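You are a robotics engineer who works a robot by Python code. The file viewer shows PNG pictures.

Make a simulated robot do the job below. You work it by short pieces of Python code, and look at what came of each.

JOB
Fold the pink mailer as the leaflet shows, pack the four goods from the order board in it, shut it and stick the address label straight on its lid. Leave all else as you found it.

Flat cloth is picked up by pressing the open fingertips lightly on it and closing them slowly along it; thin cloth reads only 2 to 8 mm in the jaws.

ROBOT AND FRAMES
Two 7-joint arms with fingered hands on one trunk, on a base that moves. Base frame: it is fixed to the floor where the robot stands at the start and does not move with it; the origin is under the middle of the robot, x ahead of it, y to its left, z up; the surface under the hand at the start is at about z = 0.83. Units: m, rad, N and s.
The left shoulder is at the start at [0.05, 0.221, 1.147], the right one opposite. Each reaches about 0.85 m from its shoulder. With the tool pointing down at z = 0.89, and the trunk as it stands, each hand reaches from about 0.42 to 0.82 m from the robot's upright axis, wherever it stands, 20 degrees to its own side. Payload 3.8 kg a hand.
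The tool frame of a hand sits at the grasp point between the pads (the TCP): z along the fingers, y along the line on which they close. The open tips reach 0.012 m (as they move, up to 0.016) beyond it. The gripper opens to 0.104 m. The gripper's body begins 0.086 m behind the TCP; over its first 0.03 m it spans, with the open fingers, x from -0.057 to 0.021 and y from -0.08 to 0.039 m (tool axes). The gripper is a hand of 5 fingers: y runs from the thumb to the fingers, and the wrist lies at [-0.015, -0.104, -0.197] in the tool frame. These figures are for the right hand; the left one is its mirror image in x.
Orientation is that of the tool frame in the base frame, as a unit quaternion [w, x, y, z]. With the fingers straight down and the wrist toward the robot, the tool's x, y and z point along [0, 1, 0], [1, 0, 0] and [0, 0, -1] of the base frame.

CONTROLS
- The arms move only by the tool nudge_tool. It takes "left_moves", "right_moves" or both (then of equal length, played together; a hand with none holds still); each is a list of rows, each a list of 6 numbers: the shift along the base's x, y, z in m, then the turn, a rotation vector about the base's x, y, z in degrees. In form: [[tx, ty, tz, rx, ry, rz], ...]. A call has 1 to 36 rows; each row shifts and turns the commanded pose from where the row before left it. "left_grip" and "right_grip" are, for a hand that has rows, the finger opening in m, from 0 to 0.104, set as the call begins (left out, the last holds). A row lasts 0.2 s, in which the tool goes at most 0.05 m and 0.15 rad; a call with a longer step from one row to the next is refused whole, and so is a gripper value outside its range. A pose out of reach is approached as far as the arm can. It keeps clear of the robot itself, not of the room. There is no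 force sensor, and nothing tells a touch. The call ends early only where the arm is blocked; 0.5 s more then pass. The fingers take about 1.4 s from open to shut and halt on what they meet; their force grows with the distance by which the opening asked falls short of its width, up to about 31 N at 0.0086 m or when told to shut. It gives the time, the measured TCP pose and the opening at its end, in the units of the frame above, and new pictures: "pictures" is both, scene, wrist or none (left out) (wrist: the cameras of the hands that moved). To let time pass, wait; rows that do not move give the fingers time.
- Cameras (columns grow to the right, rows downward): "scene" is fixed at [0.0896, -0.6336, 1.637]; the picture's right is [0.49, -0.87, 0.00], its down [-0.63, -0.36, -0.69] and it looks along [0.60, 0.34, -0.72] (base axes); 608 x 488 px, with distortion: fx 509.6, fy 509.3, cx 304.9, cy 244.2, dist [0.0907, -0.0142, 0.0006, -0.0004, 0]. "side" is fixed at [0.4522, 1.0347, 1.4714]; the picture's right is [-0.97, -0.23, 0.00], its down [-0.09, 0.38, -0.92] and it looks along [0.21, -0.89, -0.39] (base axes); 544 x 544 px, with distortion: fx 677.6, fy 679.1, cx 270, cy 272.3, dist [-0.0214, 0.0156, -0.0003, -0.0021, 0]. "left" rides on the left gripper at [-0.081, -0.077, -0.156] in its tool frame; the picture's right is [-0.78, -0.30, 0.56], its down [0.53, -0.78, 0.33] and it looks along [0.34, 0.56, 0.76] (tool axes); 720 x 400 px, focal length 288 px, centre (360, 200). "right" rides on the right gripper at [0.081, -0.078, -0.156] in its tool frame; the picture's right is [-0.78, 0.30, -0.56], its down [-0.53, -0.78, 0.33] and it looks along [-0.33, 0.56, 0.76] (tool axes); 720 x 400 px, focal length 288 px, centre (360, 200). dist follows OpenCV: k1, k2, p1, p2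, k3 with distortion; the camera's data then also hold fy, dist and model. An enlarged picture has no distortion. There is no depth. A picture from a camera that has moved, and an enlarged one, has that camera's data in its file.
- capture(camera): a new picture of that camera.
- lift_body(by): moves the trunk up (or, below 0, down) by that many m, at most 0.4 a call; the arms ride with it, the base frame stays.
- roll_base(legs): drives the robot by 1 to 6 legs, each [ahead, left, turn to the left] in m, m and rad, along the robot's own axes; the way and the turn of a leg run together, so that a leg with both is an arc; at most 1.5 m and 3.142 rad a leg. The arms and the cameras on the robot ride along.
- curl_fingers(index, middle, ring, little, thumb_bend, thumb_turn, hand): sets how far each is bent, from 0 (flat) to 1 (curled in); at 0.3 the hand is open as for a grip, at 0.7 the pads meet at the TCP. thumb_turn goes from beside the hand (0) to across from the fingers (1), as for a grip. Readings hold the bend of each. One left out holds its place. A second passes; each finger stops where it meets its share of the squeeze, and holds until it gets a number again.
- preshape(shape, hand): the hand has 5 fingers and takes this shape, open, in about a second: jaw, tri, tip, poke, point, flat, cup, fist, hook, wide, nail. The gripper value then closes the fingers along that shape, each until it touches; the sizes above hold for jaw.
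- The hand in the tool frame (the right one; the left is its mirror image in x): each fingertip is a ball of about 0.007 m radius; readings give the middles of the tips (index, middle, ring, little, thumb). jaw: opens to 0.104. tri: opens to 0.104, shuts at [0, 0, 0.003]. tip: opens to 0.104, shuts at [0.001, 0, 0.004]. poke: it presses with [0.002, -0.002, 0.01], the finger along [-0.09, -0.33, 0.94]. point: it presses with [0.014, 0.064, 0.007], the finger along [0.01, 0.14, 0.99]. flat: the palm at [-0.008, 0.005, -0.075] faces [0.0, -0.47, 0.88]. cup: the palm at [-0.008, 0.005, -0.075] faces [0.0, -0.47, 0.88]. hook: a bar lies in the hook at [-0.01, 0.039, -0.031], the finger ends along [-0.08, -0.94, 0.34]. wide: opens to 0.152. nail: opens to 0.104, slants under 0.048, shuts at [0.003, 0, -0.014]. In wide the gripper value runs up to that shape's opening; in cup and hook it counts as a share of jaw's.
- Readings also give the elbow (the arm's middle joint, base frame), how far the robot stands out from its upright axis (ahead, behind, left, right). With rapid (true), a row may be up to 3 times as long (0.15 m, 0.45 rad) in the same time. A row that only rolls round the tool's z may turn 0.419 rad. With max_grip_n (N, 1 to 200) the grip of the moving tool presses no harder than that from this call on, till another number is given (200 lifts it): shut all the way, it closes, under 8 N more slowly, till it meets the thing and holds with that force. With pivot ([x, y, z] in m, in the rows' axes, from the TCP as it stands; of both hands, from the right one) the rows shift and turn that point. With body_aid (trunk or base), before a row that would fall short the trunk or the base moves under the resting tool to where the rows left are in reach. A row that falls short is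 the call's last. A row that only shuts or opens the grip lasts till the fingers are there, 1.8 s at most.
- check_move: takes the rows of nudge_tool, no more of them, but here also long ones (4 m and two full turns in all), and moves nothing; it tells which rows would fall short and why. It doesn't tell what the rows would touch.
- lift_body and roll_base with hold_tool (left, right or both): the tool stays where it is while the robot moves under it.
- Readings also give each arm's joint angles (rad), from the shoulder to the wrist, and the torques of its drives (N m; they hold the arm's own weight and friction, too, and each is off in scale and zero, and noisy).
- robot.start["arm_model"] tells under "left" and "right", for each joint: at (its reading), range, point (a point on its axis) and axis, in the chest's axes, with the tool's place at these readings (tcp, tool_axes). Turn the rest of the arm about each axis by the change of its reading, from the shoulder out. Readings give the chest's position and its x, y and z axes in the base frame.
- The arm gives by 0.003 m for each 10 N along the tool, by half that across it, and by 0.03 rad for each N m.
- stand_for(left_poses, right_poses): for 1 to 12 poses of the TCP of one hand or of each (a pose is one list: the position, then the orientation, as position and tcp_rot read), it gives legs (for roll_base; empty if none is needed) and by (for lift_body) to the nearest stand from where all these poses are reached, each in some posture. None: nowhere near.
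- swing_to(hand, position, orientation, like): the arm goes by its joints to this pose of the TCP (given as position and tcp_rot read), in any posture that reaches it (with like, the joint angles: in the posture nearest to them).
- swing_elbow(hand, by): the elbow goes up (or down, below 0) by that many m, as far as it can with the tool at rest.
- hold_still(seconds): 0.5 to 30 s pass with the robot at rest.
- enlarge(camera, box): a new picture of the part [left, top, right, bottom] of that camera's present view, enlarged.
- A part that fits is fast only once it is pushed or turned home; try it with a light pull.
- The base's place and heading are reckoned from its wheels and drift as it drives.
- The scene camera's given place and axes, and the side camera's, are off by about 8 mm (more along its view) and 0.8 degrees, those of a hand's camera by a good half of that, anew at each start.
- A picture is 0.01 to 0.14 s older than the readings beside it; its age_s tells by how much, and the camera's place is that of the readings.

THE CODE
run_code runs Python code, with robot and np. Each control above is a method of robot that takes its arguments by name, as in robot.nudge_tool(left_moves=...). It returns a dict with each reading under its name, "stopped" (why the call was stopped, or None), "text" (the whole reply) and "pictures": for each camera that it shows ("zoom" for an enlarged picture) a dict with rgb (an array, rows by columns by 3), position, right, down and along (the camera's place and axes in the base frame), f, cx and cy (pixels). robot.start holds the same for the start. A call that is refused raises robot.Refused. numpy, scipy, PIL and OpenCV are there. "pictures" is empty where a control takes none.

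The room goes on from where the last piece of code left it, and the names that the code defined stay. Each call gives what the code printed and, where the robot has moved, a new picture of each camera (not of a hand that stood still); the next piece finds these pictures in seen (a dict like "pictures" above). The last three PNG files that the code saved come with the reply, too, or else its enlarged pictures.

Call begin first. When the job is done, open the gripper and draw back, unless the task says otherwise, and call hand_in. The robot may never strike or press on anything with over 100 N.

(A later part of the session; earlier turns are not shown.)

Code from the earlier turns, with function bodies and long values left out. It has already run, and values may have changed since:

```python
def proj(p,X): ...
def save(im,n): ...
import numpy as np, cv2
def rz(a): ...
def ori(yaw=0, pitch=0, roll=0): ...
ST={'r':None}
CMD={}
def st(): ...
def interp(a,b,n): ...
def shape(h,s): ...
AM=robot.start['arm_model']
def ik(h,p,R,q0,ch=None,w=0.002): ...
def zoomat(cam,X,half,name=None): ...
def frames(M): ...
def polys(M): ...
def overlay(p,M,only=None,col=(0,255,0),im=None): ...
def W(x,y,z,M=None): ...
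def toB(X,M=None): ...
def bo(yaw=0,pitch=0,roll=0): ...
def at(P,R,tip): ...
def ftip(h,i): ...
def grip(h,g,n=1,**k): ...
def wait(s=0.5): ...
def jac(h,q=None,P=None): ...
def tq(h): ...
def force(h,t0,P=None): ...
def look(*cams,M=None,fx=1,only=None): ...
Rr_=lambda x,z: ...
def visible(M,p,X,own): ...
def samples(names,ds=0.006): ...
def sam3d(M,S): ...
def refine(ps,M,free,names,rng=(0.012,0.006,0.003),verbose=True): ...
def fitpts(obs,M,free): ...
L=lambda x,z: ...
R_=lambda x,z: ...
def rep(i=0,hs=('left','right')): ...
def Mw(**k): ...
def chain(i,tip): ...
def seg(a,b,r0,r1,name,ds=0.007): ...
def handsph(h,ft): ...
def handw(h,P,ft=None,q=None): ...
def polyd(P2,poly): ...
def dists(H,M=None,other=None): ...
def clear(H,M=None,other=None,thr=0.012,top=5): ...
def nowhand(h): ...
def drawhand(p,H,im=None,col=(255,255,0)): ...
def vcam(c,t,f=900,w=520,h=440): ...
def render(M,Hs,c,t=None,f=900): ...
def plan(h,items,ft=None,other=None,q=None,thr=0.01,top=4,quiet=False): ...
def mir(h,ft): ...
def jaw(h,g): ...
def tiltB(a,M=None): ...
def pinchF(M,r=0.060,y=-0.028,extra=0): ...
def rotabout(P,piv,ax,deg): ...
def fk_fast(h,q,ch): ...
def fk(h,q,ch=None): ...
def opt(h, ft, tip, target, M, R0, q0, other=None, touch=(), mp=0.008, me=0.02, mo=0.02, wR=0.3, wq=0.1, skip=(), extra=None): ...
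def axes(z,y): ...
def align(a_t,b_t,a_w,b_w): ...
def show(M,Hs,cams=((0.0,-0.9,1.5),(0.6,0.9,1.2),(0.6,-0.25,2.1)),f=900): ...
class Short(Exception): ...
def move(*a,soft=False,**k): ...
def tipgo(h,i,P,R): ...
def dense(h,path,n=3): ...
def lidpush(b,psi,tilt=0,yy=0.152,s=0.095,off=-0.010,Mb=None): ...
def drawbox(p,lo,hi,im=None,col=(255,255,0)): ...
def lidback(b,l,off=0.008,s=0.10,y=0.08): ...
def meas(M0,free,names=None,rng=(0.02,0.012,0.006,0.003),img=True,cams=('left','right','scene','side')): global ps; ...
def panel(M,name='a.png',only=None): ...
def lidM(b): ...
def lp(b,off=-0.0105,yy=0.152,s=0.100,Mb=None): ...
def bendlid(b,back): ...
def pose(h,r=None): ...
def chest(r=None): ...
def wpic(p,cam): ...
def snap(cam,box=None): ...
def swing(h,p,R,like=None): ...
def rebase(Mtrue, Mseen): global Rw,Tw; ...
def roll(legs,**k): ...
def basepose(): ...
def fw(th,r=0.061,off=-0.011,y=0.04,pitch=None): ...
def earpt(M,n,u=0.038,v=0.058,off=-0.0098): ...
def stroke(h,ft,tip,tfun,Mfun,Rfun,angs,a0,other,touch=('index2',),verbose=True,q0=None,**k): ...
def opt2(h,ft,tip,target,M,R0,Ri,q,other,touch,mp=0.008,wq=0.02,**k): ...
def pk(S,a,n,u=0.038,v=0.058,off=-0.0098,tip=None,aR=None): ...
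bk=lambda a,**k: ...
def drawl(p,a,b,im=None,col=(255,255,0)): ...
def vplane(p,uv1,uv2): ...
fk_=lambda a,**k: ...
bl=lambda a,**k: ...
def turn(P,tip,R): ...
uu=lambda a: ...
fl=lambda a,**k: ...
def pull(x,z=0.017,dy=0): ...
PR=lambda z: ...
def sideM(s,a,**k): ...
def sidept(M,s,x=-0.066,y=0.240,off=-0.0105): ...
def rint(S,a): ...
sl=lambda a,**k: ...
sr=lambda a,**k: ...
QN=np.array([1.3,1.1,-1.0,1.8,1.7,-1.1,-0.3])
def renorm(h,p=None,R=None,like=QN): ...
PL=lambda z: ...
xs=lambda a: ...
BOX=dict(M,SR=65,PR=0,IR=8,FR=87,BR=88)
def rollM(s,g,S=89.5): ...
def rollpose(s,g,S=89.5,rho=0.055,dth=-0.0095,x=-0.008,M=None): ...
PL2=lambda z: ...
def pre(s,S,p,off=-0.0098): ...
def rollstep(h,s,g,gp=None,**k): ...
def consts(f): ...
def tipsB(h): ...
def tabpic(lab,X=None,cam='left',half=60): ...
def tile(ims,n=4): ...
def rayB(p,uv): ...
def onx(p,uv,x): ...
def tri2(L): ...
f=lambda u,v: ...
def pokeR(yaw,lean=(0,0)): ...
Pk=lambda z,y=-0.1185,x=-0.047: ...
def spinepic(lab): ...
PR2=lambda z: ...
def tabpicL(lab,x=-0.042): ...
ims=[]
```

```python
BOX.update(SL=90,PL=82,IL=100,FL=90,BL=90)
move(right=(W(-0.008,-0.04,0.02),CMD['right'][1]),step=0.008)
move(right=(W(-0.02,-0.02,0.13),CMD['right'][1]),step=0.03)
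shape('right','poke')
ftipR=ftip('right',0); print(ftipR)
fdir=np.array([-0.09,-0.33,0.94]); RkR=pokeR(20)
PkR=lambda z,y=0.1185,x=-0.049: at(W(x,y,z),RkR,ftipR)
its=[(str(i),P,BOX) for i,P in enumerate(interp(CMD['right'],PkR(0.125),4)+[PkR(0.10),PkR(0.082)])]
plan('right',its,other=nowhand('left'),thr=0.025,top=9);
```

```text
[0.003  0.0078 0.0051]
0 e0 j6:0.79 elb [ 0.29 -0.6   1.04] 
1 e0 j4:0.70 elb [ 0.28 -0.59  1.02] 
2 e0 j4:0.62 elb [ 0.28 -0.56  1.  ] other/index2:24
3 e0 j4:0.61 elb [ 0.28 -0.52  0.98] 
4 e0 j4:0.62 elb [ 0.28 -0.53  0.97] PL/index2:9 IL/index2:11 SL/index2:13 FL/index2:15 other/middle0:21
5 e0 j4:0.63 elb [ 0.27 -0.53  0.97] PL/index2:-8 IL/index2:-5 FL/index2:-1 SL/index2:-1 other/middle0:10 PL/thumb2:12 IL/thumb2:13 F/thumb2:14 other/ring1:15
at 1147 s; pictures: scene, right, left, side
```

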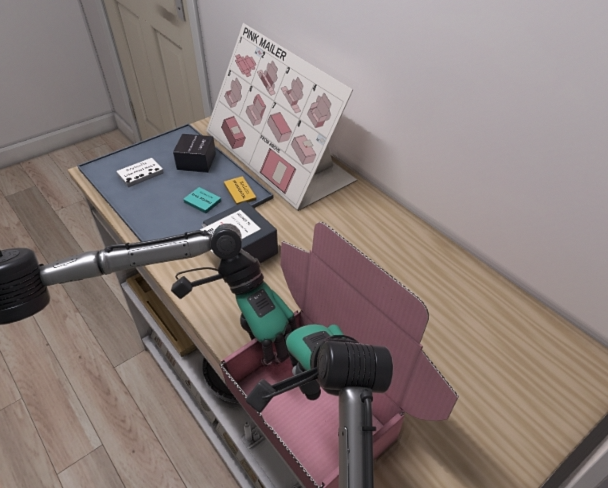

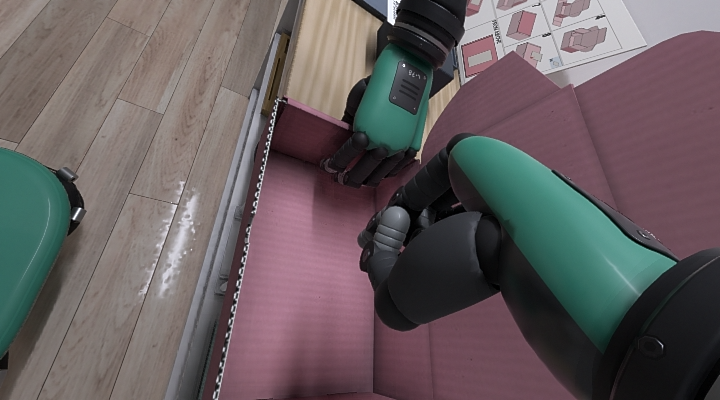

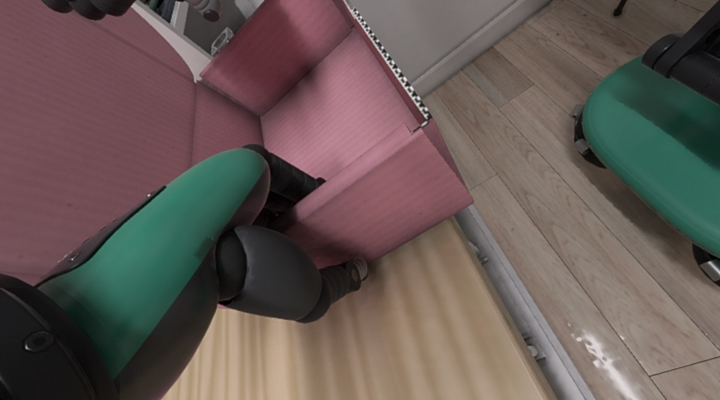

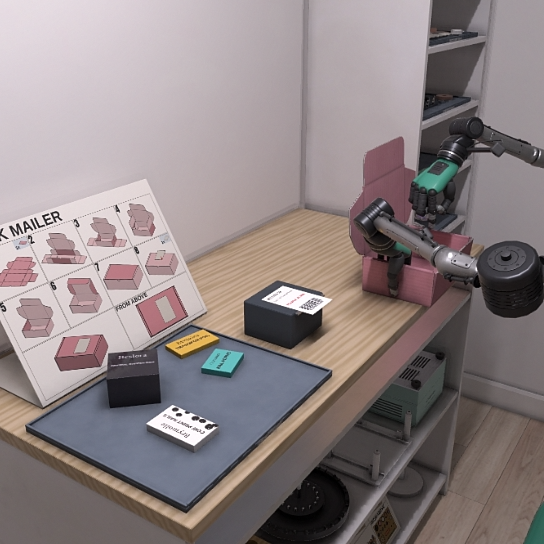

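```python
wait(1.0); ftipR=ftip('right',0); print(ftipR)
move(right=[PkR(0.125),PkR(0.096)],step=0.025)
wait(0.5)
print(tipsB('right')[0],ftip('right',0)); t0={h:tq(h) for h in ('left','right')}
pR=zoomat('right',W(-0.06,0.12,0.08),90,'a.png')
pL=zoomat('left',W(-0.06,0.12,0.08),90,'b.png')
```

```text
[0.0026 0.0005 0.0034]
[-49.2, 118.7, 98.5] [0.0026 0.0005 0.0034]
at 1151 s; pictures: scene, right, side, a.png, b.png
```

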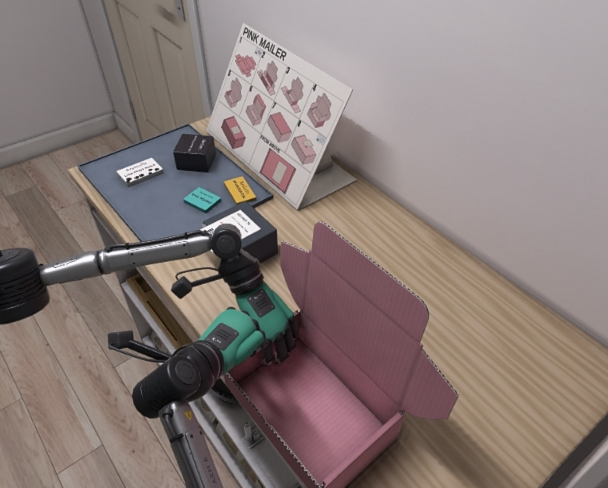

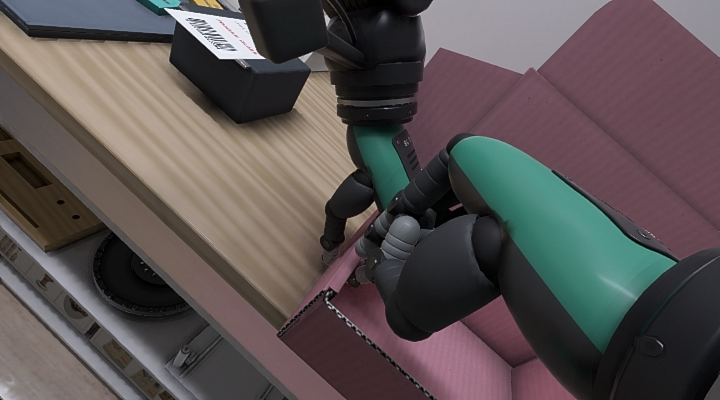

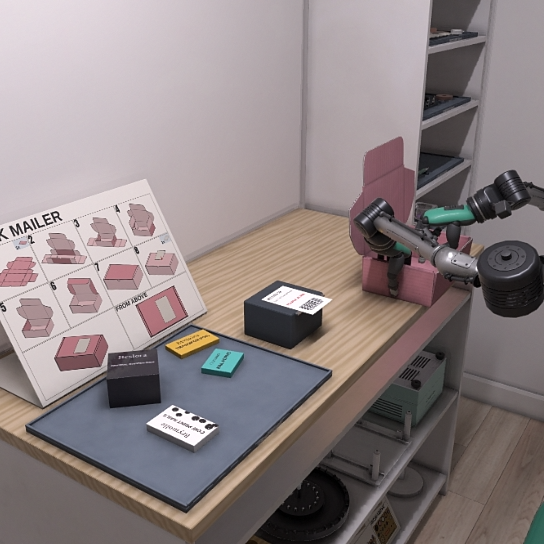

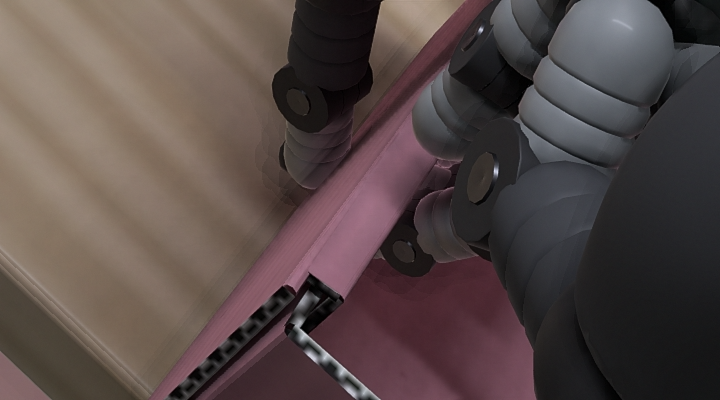

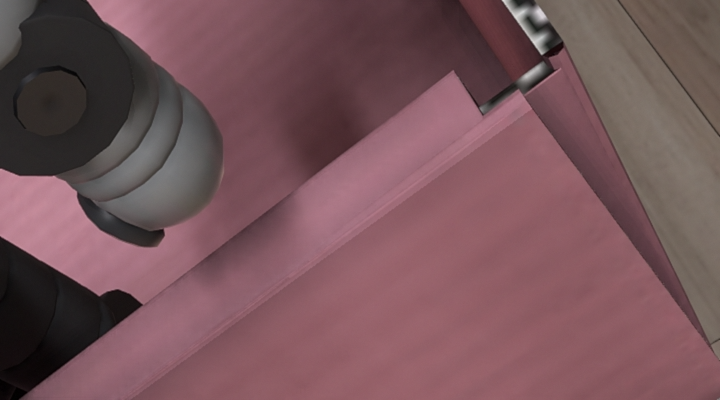

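```python
o={}
for n,a,b in (('inner',(343,298),(454,71)),('outer',(310,273),(482,115)),('tip',(445,127),(163,172))):
    X=tri2([(pR,a),(pL,b)]); o[n]=X; print(n,(X*1000).round(1),proj(pR,W(*X)).round(),proj(pL,W(*X)).round())
yk=0.1185+(o['inner'][1]+0.0008-o['tip'][1]); print('yk',yk)
def spinepicL(lab):
    p=zoomat('right',W(-0.076,0.12,0.080),60); im=p['rgb'][110:290,270:450].copy(); im=cv2.resize(im,None,fx=2,fy=2,interpolation=cv2.INTER_CUBIC)
    im=np.clip((im/255.)**0.7*255*1.05,0,255).astype(np.uint8); cv2.putText(im,lab,(5,20),0,0.6,(255,255,255),2); return im
ims=[]
if abs(yk-0.1185)<0.004:
  for z in (0.088,0.082,0.077,0.072):
    move(right=PkR(z,yk),step=0.003); 
    print(z,end=' '); rep(0,('right',)); ims.append(spinepicL(str(z)))
    T=tipsB('right')[0]
    if abs(T[1]-yk*1000)>3.5: print('tip slid'); break
  save(tile(ims),'a.png')
```

```text
inner [-74.8 112.5  78.1] [348. 296.] [461.  73.]
outer [-74.8 118.8  77.2] [315. 272.] [489. 117.]
tip [-48.5 117.1  95.3] [450. 124.] [173. 175.]
yk 0.11468542311140516
0.088 right err [ 0.1 -1.4  1.2] tip [-48.9 113.3  89.2] F [-0.5 -0.1  0.3]
0.082 right err [ 0.7 -1.4  2.7] tip [-48.3 113.3  84.7] F [-0.4 -0.4 -1.9]
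0.077 right err [-0.4 -2.2  8.3] tip [-49.3 111.4  86.3] F [ 2.8  1.8 -9.1]
0.072 right err [-0.4 -1.7 13.1] tip [-50.1 112.   85.4] F [  2.6   1.9 -16.5]
at 1155 s; pictures: scene, right, side, a.png
```

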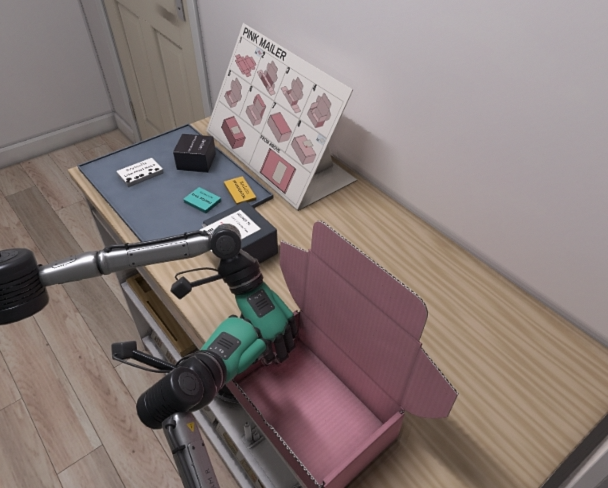

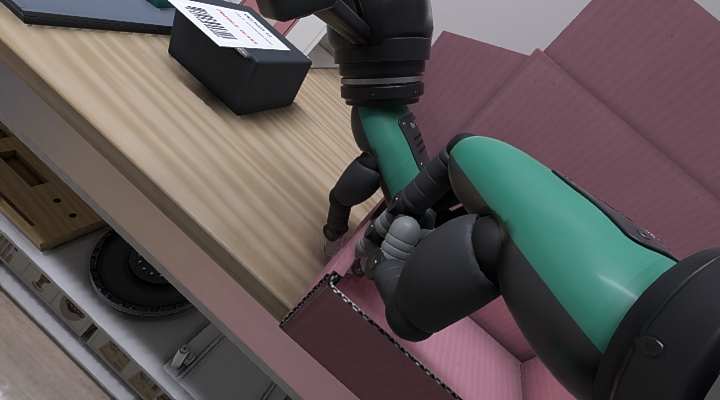

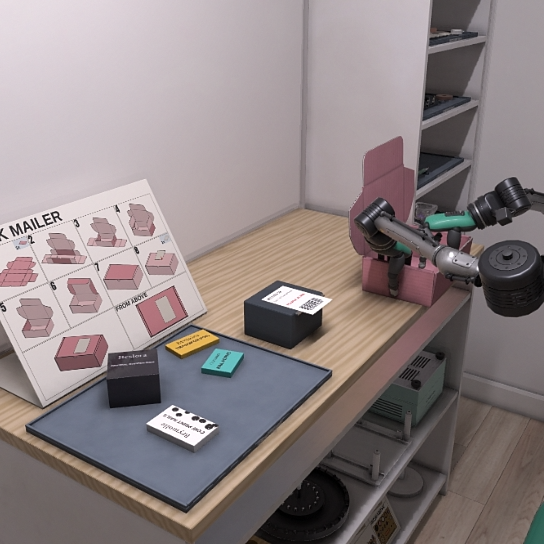

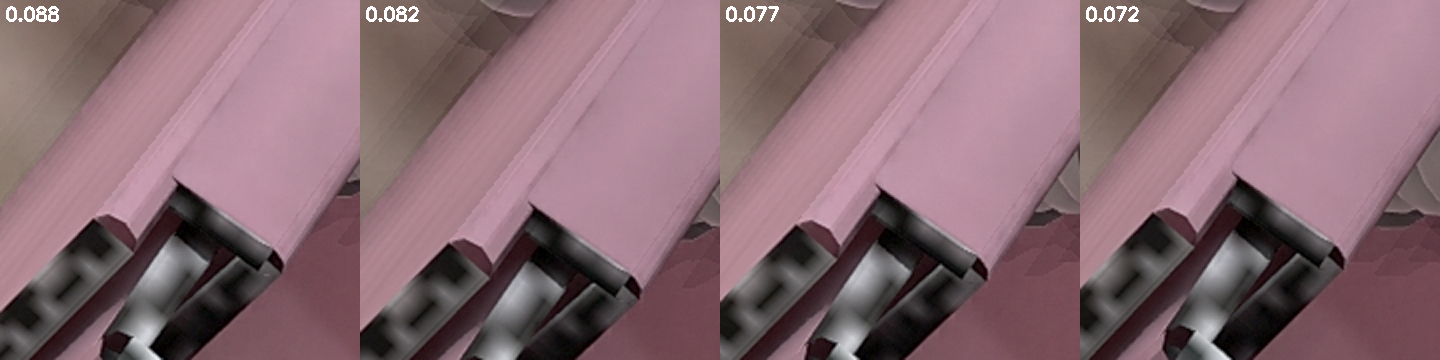

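```python
move(right=PkR(0.067,yk+0.001),step=0.003); rep(0,('right',))
wait(30); wait(20); rep(0,('right',))
move(right=PkR(0.10,yk+0.001),step=0.005)
move(right=[PkR(0.125),(W(-0.02,-0.02,0.13),bo(72))],step=0.03)
shape('right','jaw'); grip('right',0.05,3)
move(right=(W(-0.008,-0.04,0.04),bo(72)),step=0.03); wait(0.5)
ims=[tabpicL('shut')]
for g in (0.014,0.025,0.05):
    grip('left',g,3); ims.append(tabpicL(str(g)))
save(tile(ims),'a.png')
move(left=(W(0.0,0.118,0.125),CMD['left'][1]),step=0.02); wait(0.5)
p=zoomat('right',W(0,0.112,0.02),130); save(np.clip((p['rgb']/255.)**0.6*255,0,255).astype(np.uint8),'c.png')
```

```text
right err [-1.2 -0.2 16.9] tip [-51.  115.   83.4] F [  3.6   2.9 -23.3]
right err [-1.  -0.1 15.1] tip [-47.2 114.9  81.6] F [  3.4   2.5 -20. ]
at 1223 s; pictures: scene, right, left, side, a.png, c.png
```

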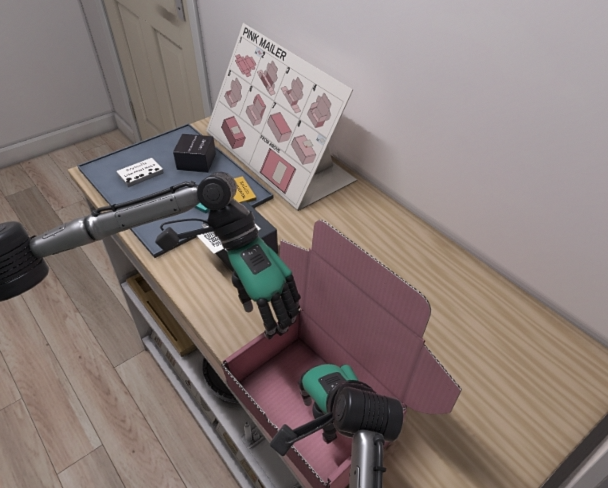

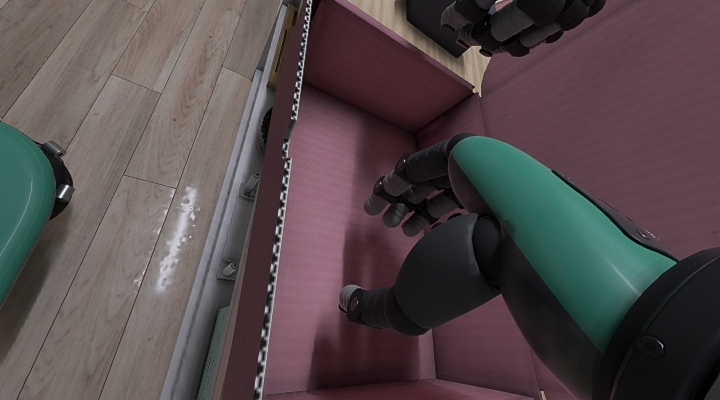

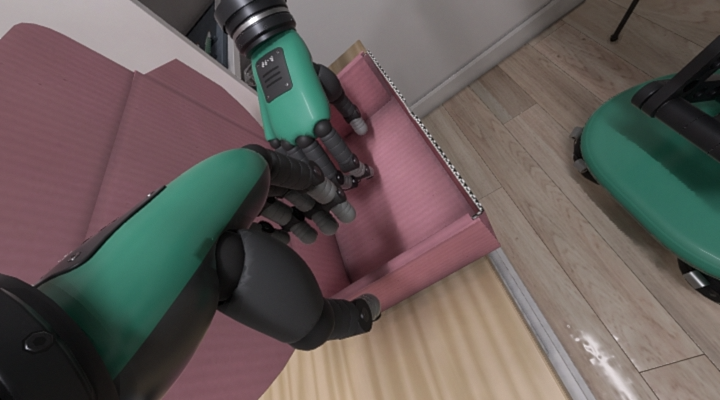

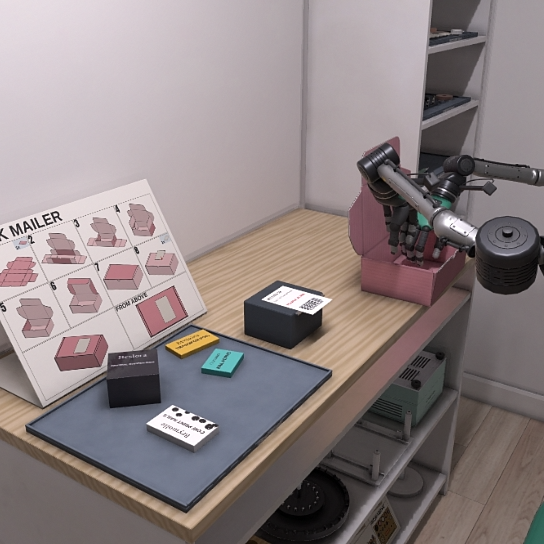

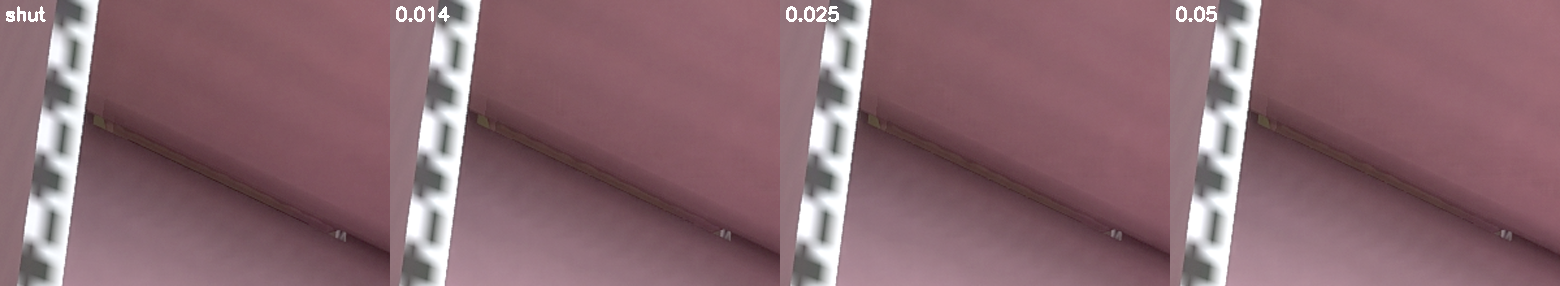

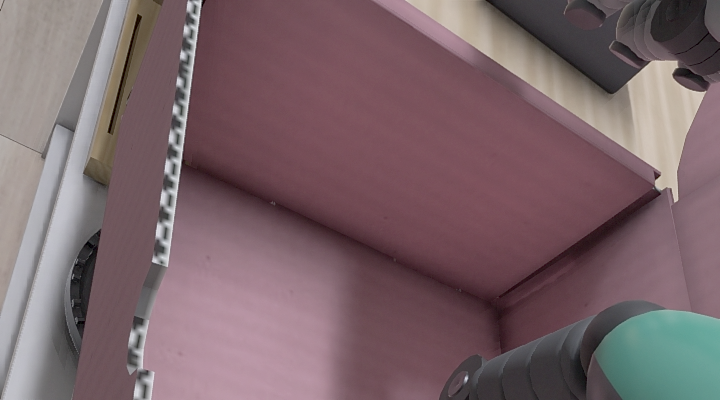

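```python
move(right=(W(-0.02,-0.06,0.13),bo(72)),step=0.03)
move(left=((0.54,-0.02,1.0),ori(-65,10)),right=((0.53,-0.42,0.98),ori(60,10)),step=0.03)
wait(0.5)
BOX.update(SL=90,PL=92,IL=91,SR=90,PR=92,IR=91,FL=90,BL=90,FR=90,BR=90,y=-0.2605)
M=meas(BOX,['x','y','yaw','F','B','L'],names=['base','F','B','L','T','DL','DR','SL','SR'])
```

```text
{'x': 0.5703, 'y': -0.2622, 'yaw': 1.9, 'F': 83.3, 'B': 86.0, 'L': -0.1} n 565 med 0.91
at 1226 s; pictures: scene, right, left, side, a.png
```

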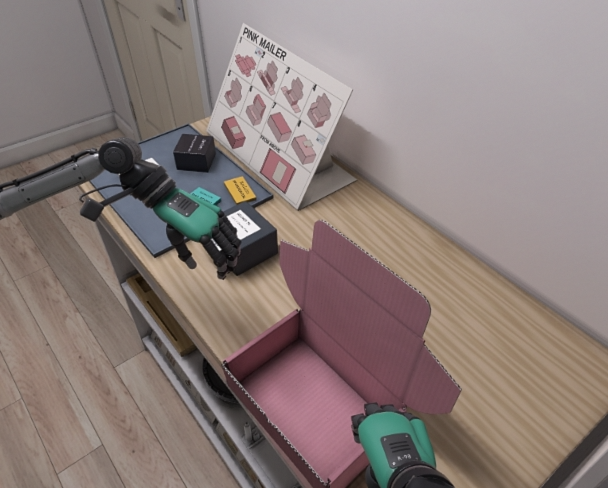

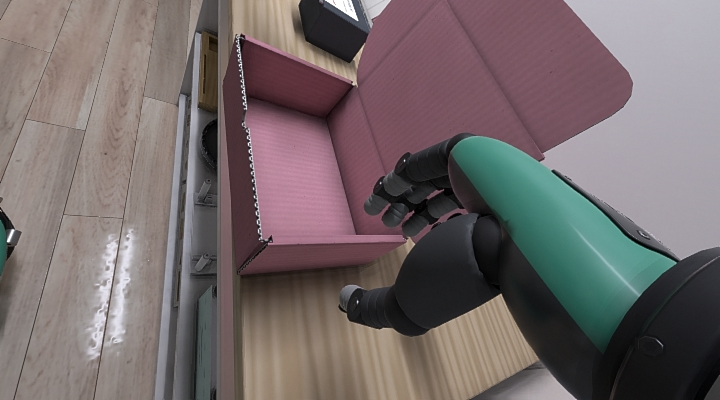

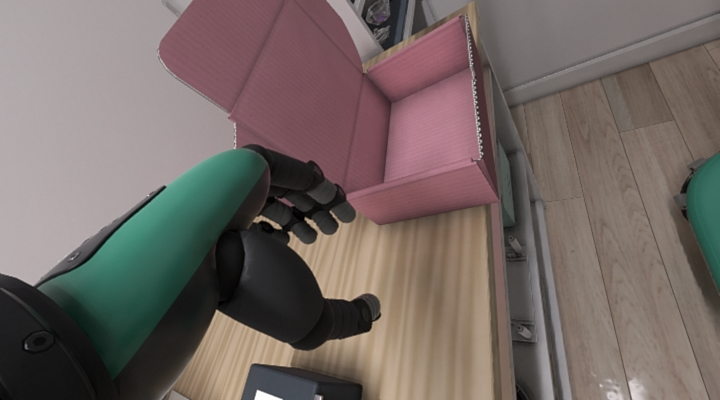

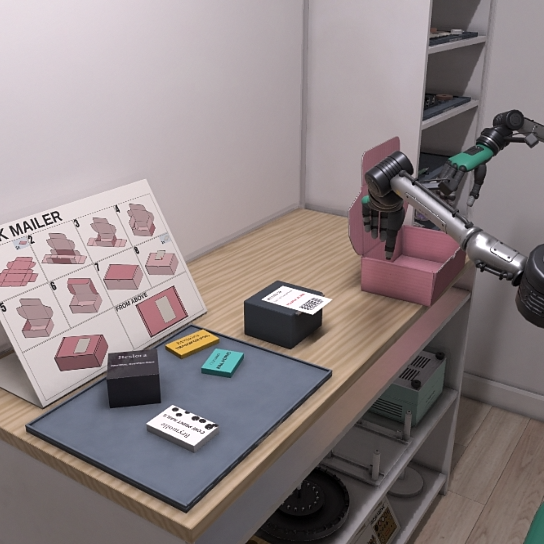

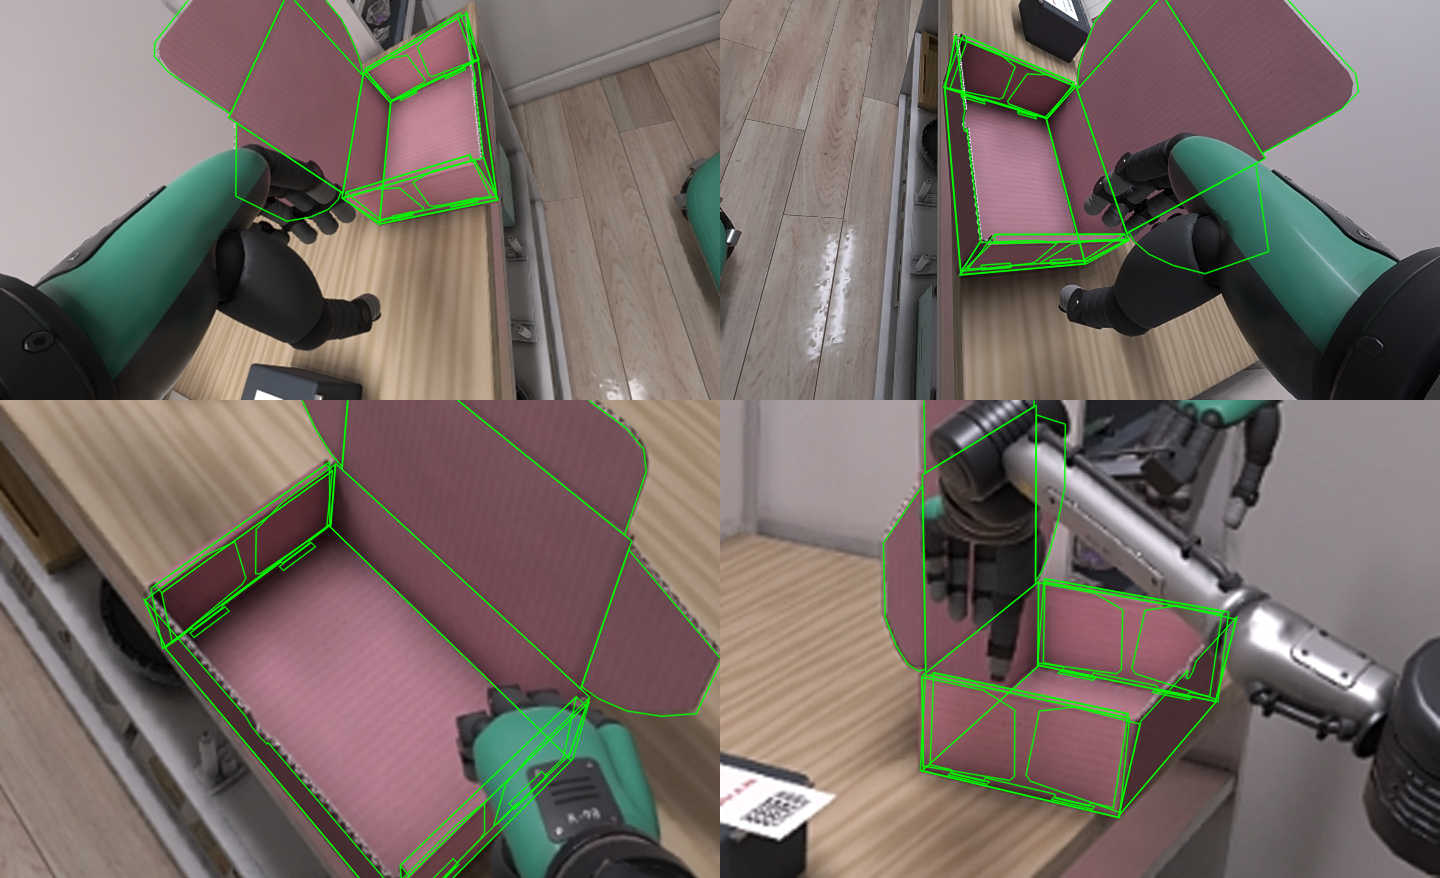

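```python
BOX.update(x=0.5695,y=-0.262,yaw=1.6,F=86,B=86,L=0)
move(left=(W(-0.012,0.1205,0.13),bo(-90)),step=0.03,lg=0.05)
move(left=(W(-0.012,0.1205,0.035),bo(-90)),step=0.02)
grip('left',0.0,6,max_grip_n=12); print(tipsB('left'),ST['r']['left_finger_gap'])
B1=dict(BOX,x=0.615,y=-0.255,yaw=0.0)
move(left=(W(-0.012,0.1205,0.035,B1),ori(-90)),step=0.006,ang=0.02)
BOX.update(B1); print(tipsB('left'))
grip('left',0.05,4,max_grip_n=200)
move(left=(W(-0.012,0.1205,0.13),bo(-90)),step=0.02)
move(left=((0.55,-0.02,1.0),ori(-65,10)),step=0.03); wait(0.5)
M=meas(BOX,['x','y','yaw','F','B','L'],names=['base','F','B','L','T','DL','DR','SL','SR'])
```

```text
[[-17.0, 113.8, 30.3], [0.4, 115.3, 30.7], [16.2, 116.1, 34.4], [31.6, 116.5, 46.9], [-11.9, 133.9, 32.2]] 0.0014
[[-17.0, 113.6, 30.3], [0.3, 115.1, 30.4], [16.1, 115.9, 34.1], [32.5, 117.2, 46.5], [-10.4, 133.4, 30.2]]
{'x': 0.625, 'y': -0.2536, 'yaw': 4.5, 'F': 82.8, 'B': 86.4, 'L': -0.3} n 630 med 0.74
at 1240 s; pictures: scene, left, side, a.png
```

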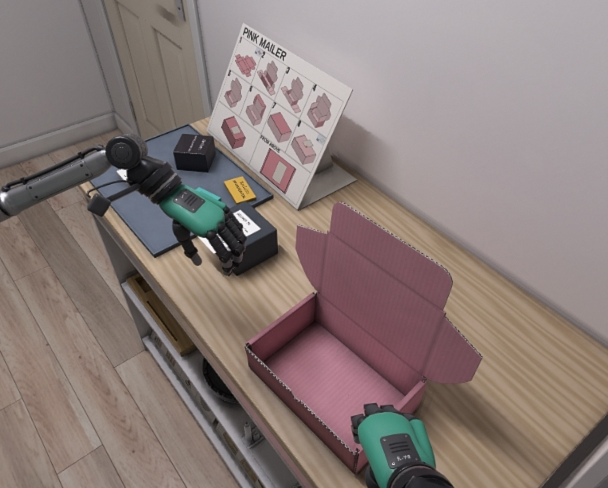

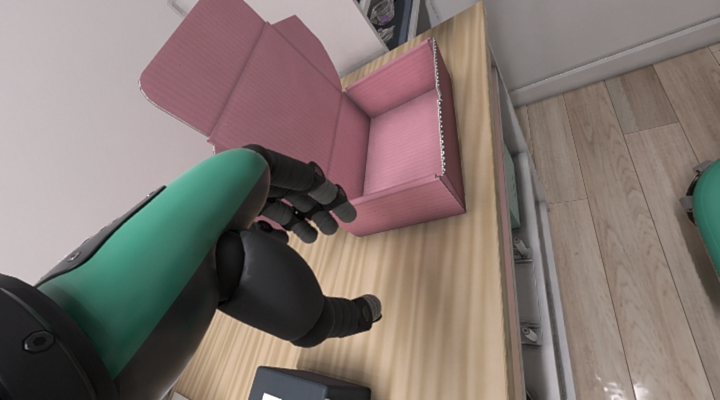

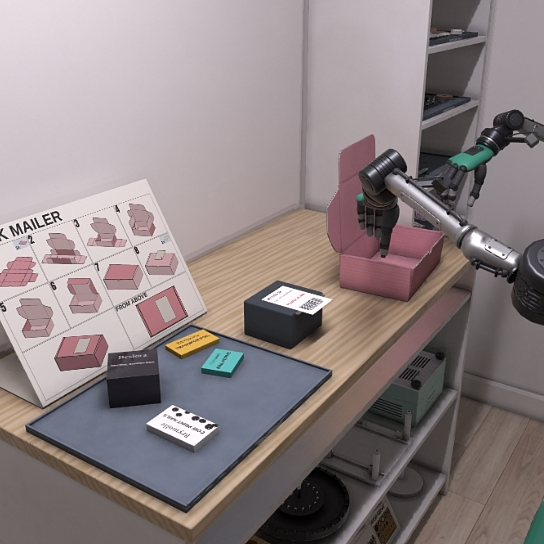

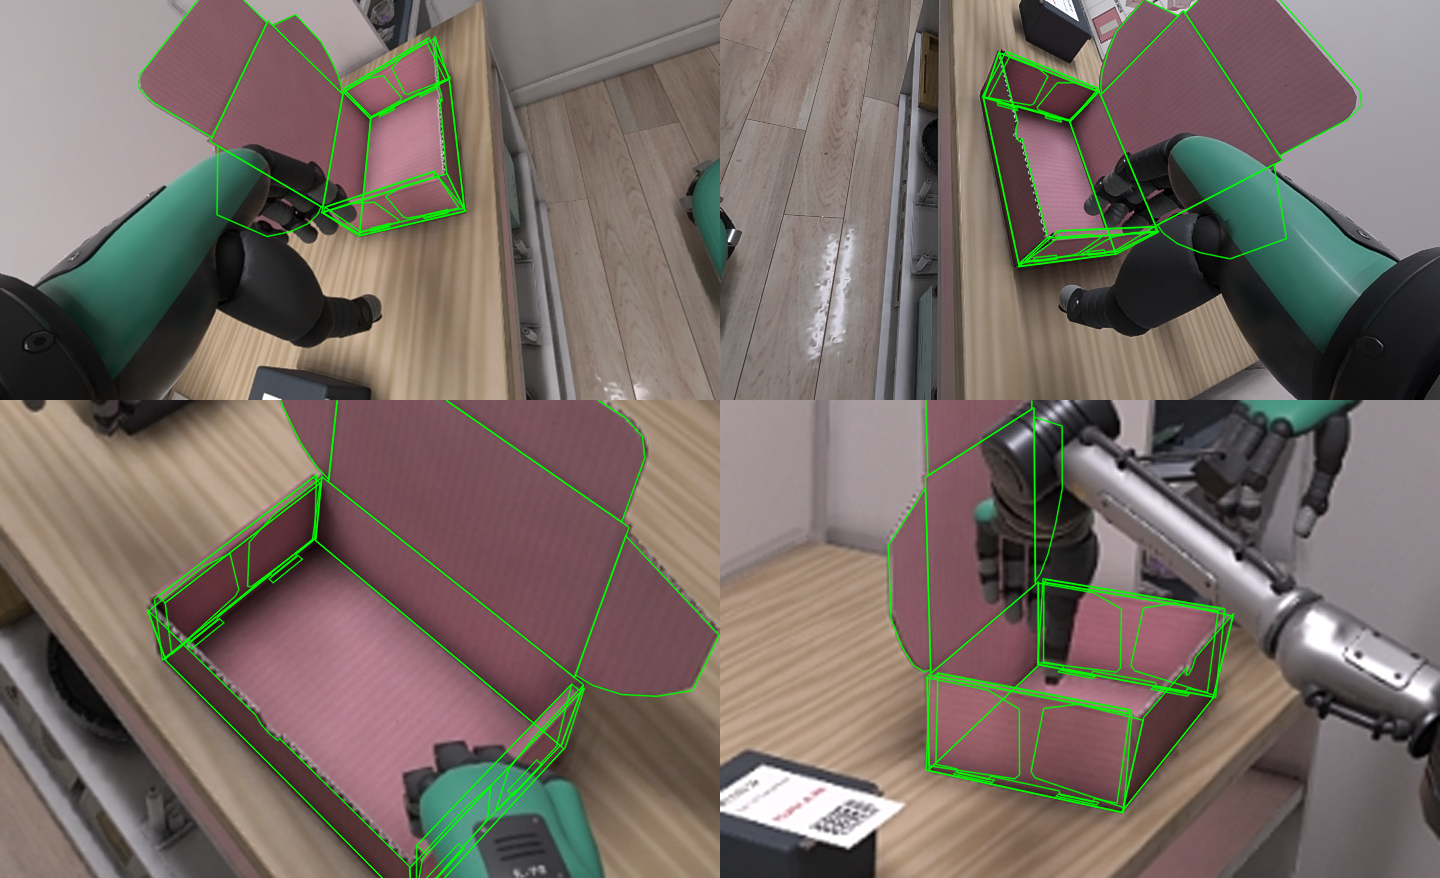

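```python
BOX.update(x=M['x'],y=M['y'],yaw=M['yaw'],F=85,B=86.4,L=0)
pS=snap('side',[90,310,280,500]); save(pS['rgb'],'a.png')
pC=snap('scene',[105,110,275,246]); save(pC['rgb'],'b.png')
p=snap('scene',[205,20,365,215]); save(p['rgb'],'c.png')
```

```text
at 1240 s; pictures: a.png, b.png, c.png
```

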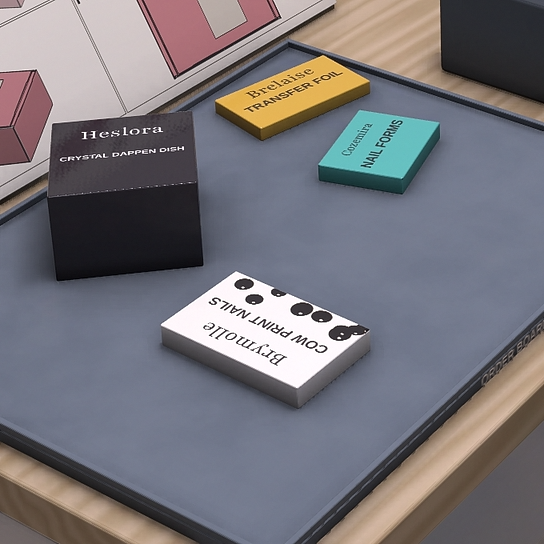

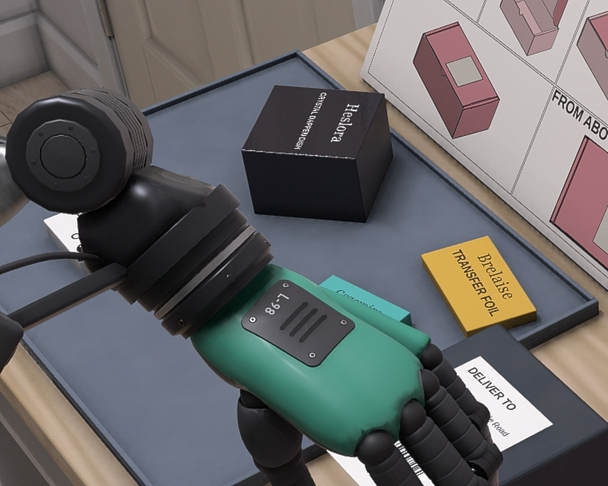

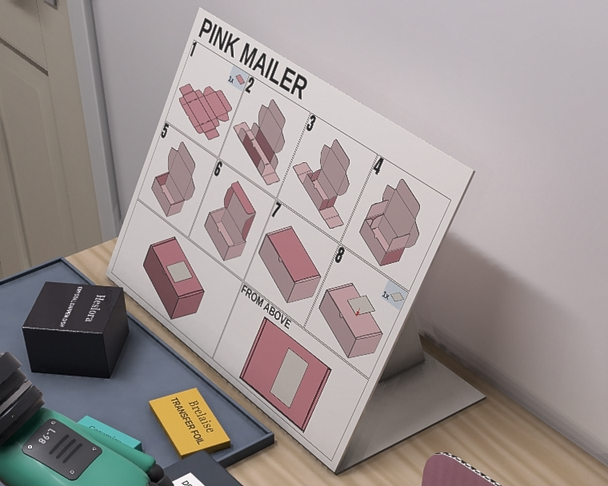

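```python
ch0=chest(); print(basepose(),ch0[0]); print({k:v for k,v in ST['r'].items() if 'stands' in k})
q=np.array(ST['r']['left_joint angles']); _,_,pts,_=fk('left',q); print(pts.round(3), np.linalg.norm(pts[3]-pts[1]),np.linalg.norm(pts[5]-pts[3]))
print(np.array(AM['left']['range']).round(2))
bx,by=basepose()[0]
for nb in ((0.10,0.0),(0.10,0.05),(0.10,0.10)):
    ch=(ch0[0]+[nb[0]-bx,nb[1]-by,0],ch0[1]); out=[]
    for p,yw in (((0.76,0.46,0.87),20),((0.65,0.47,0.845),0),((0.815,0.27,0.845),-10),((0.62,-0.19,0.85),-70),((0.62,-0.26,0.85),-70),((0.62,-0.31,0.85),-80)):
        qq,e=ik('left',np.array(p),ori(yw),QN,ch); out.append('e%.0f q4 %.2f'%(e*1000,qq[3]))
    print(nb,out)
```

```text
(array([-0.0102, -0.2546]), np.float64(-0.5217790213957136)) [ 0.0008 -0.2553  1.1524]
{'stands out': [0.627, 0.39, 0.532, 0.528]}
[[ 0.041 -0.103  1.147]
 [ 0.041 -0.034  1.147]
 [ 0.083  0.04   1.126]
 [ 0.204  0.202  1.086]
 [ 0.31   0.191  1.111]
 [ 0.507  0.111  1.179]
 [ 0.524  0.075  1.141]] 0.29358606369267476 0.329261099820122
[[-1.15  2.97]
 [-0.4   2.57]
 [-2.57  2.57]
 [ 0.03  2.51]
 [-2.86  2.86]
 [-2.01  2.01]
 [-3.    3.  ]]
(0.1, 0.0) ['e0 q4 1.13', 'e0 q4 1.54', 'e0 q4 0.95', 'e0 q4 1.16', 'e0 q4 0.81', 'e23 q4 0.65']
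(0.1, 0.05) ['e0 q4 1.25', 'e0 q4 1.67', 'e0 q4 0.99', 'e0 q4 0.93', 'e17 q4 0.69', 'e54 q4 0.72']
(0.1, 0.1) ['e0 q4 1.33', 'e0 q4 1.77', 'e0 q4 1.00', 'e5 q4 0.66', 'e49 q4 0.76', 'e88 q4 0.78']
at 1240 s; pictures: none, as the robot has not moved
```

```python
PRp=((0.40,-0.68,1.02),ori(25,10)); PLp=((0.50,0.03,1.03),ori(-20,10))
plan('right',[(str(i),P,BOX) for i,P in enumerate(interp(CMD['right'],(np.array(PRp[0]),PRp[1]),3))],thr=0.05)
plan('left',[(str(i),P,BOX) for i,P in enumerate(interp(CMD['left'],(np.array(PLp[0]),PLp[1]),3))],thr=0.05)
move(left=PLp,right=PRp,step=0.04)
b0=basepose(); print(b0)
def goto(x,y,hd=0.0,**k):
    (bx,by),a=basepose(); d=rz(-a)@np.array([x-bx,y-by,0]); r=roll([[float(d[0]),float(d[1]),float(np.radians(hd-a))]],**k); print(basepose()); return r
goto(0.0,0.0); goto(0.10,0.0)
st()
```

```text
0 e0 j4:0.55 elb [ 0.11 -0.76  1.11] 
1 e0 j4:0.45 elb [ 0.02 -0.77  1.18] 
2 e0 j4:0.45 elb [-0.05 -0.75  1.21] 
0 e0 j4:0.75 elb [0.16 0.23 1.1 ] 
1 e0 j4:0.57 elb [0.13 0.25 1.12] 
2 e0 j4:0.42 elb [0.1  0.25 1.14] 
(array([-0.0102, -0.2546]), np.float64(-0.5217790213957136))
(array([-0.0014, -0.0041]), np.float64(-0.06341278529105464))
(array([0.1  , 0.003]), np.float64(0.05117877373511011))
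left p [0.6086 0.2929 1.0295] err [0. 0. 0.] [0. 0. 0.] gap 0.0473 q [1.185, 1.464, -0.838, 2.091, 1.396, -0.99, 0.318] elb [0.2  0.51 1.14]
right p [ 0.5146 -0.4176  1.0217] err [0. 0. 0.] [0. 0. 0.] gap 0.0504 q [1.047, 2.072, -0.958, 2.068, 2.26, -0.693, -0.59] elb [ 0.07 -0.48  1.23]
t 1248.1 chest [0.111 0.003 1.153] base [0.0945, -0.033, -0.346]
at 1248 s; pictures: scene, right, left, side
```

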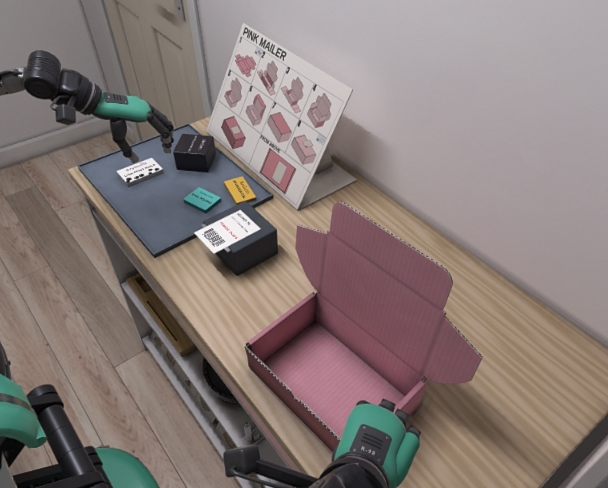

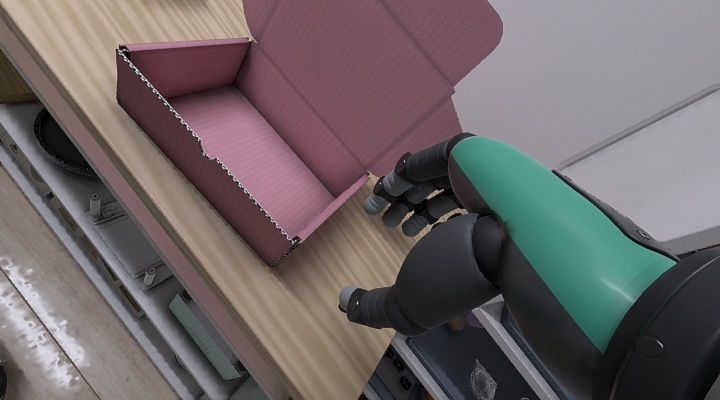

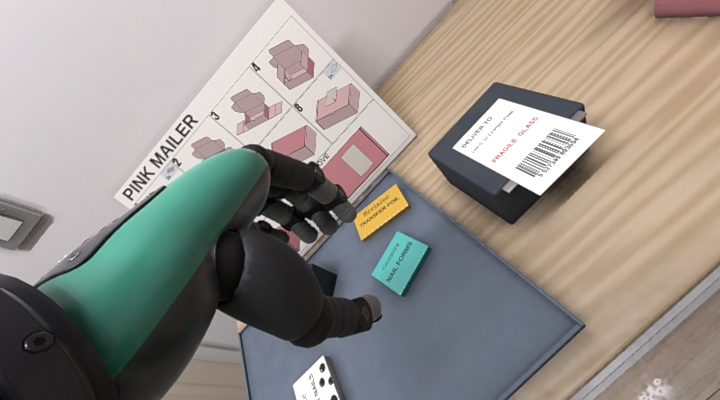

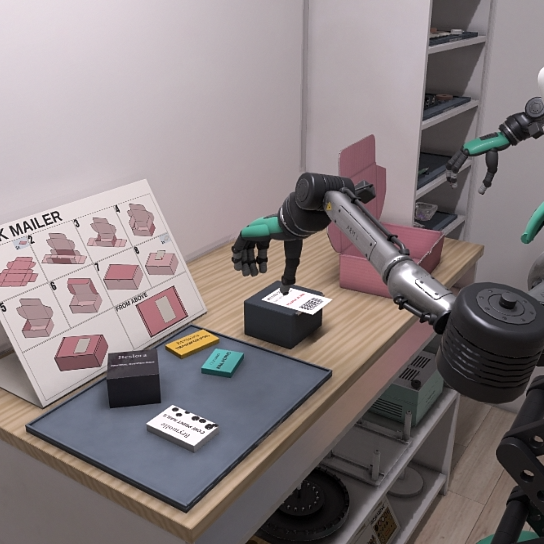

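```python
NB=['base','F','B','L','T','DL','DR','SL','SR']
Ma=meas(BOX,['x','y','yaw'],names=NB,cams=('scene','side'),img=False)
Mb=meas(BOX,['x','y','yaw'],names=NB,cams=('right',),img=False)
pS=snap('side',[90,310,280,500]); save(pS['rgb'],'a.png')
pC=snap('scene',[105,110,275,246]); save(pC['rgb'],'b.png')
pL=snap('left',[300,160,516,310]); save(pL['rgb'],'c.png')
```

```text
{'x': 0.6258, 'y': -0.2539, 'yaw': 4.7} n 348 med 1.09
{'x': 0.622, 'y': -0.252, 'yaw': 3.7} n 77 med 0.85
at 1248 s; pictures: a.png, b.png, c.png
```

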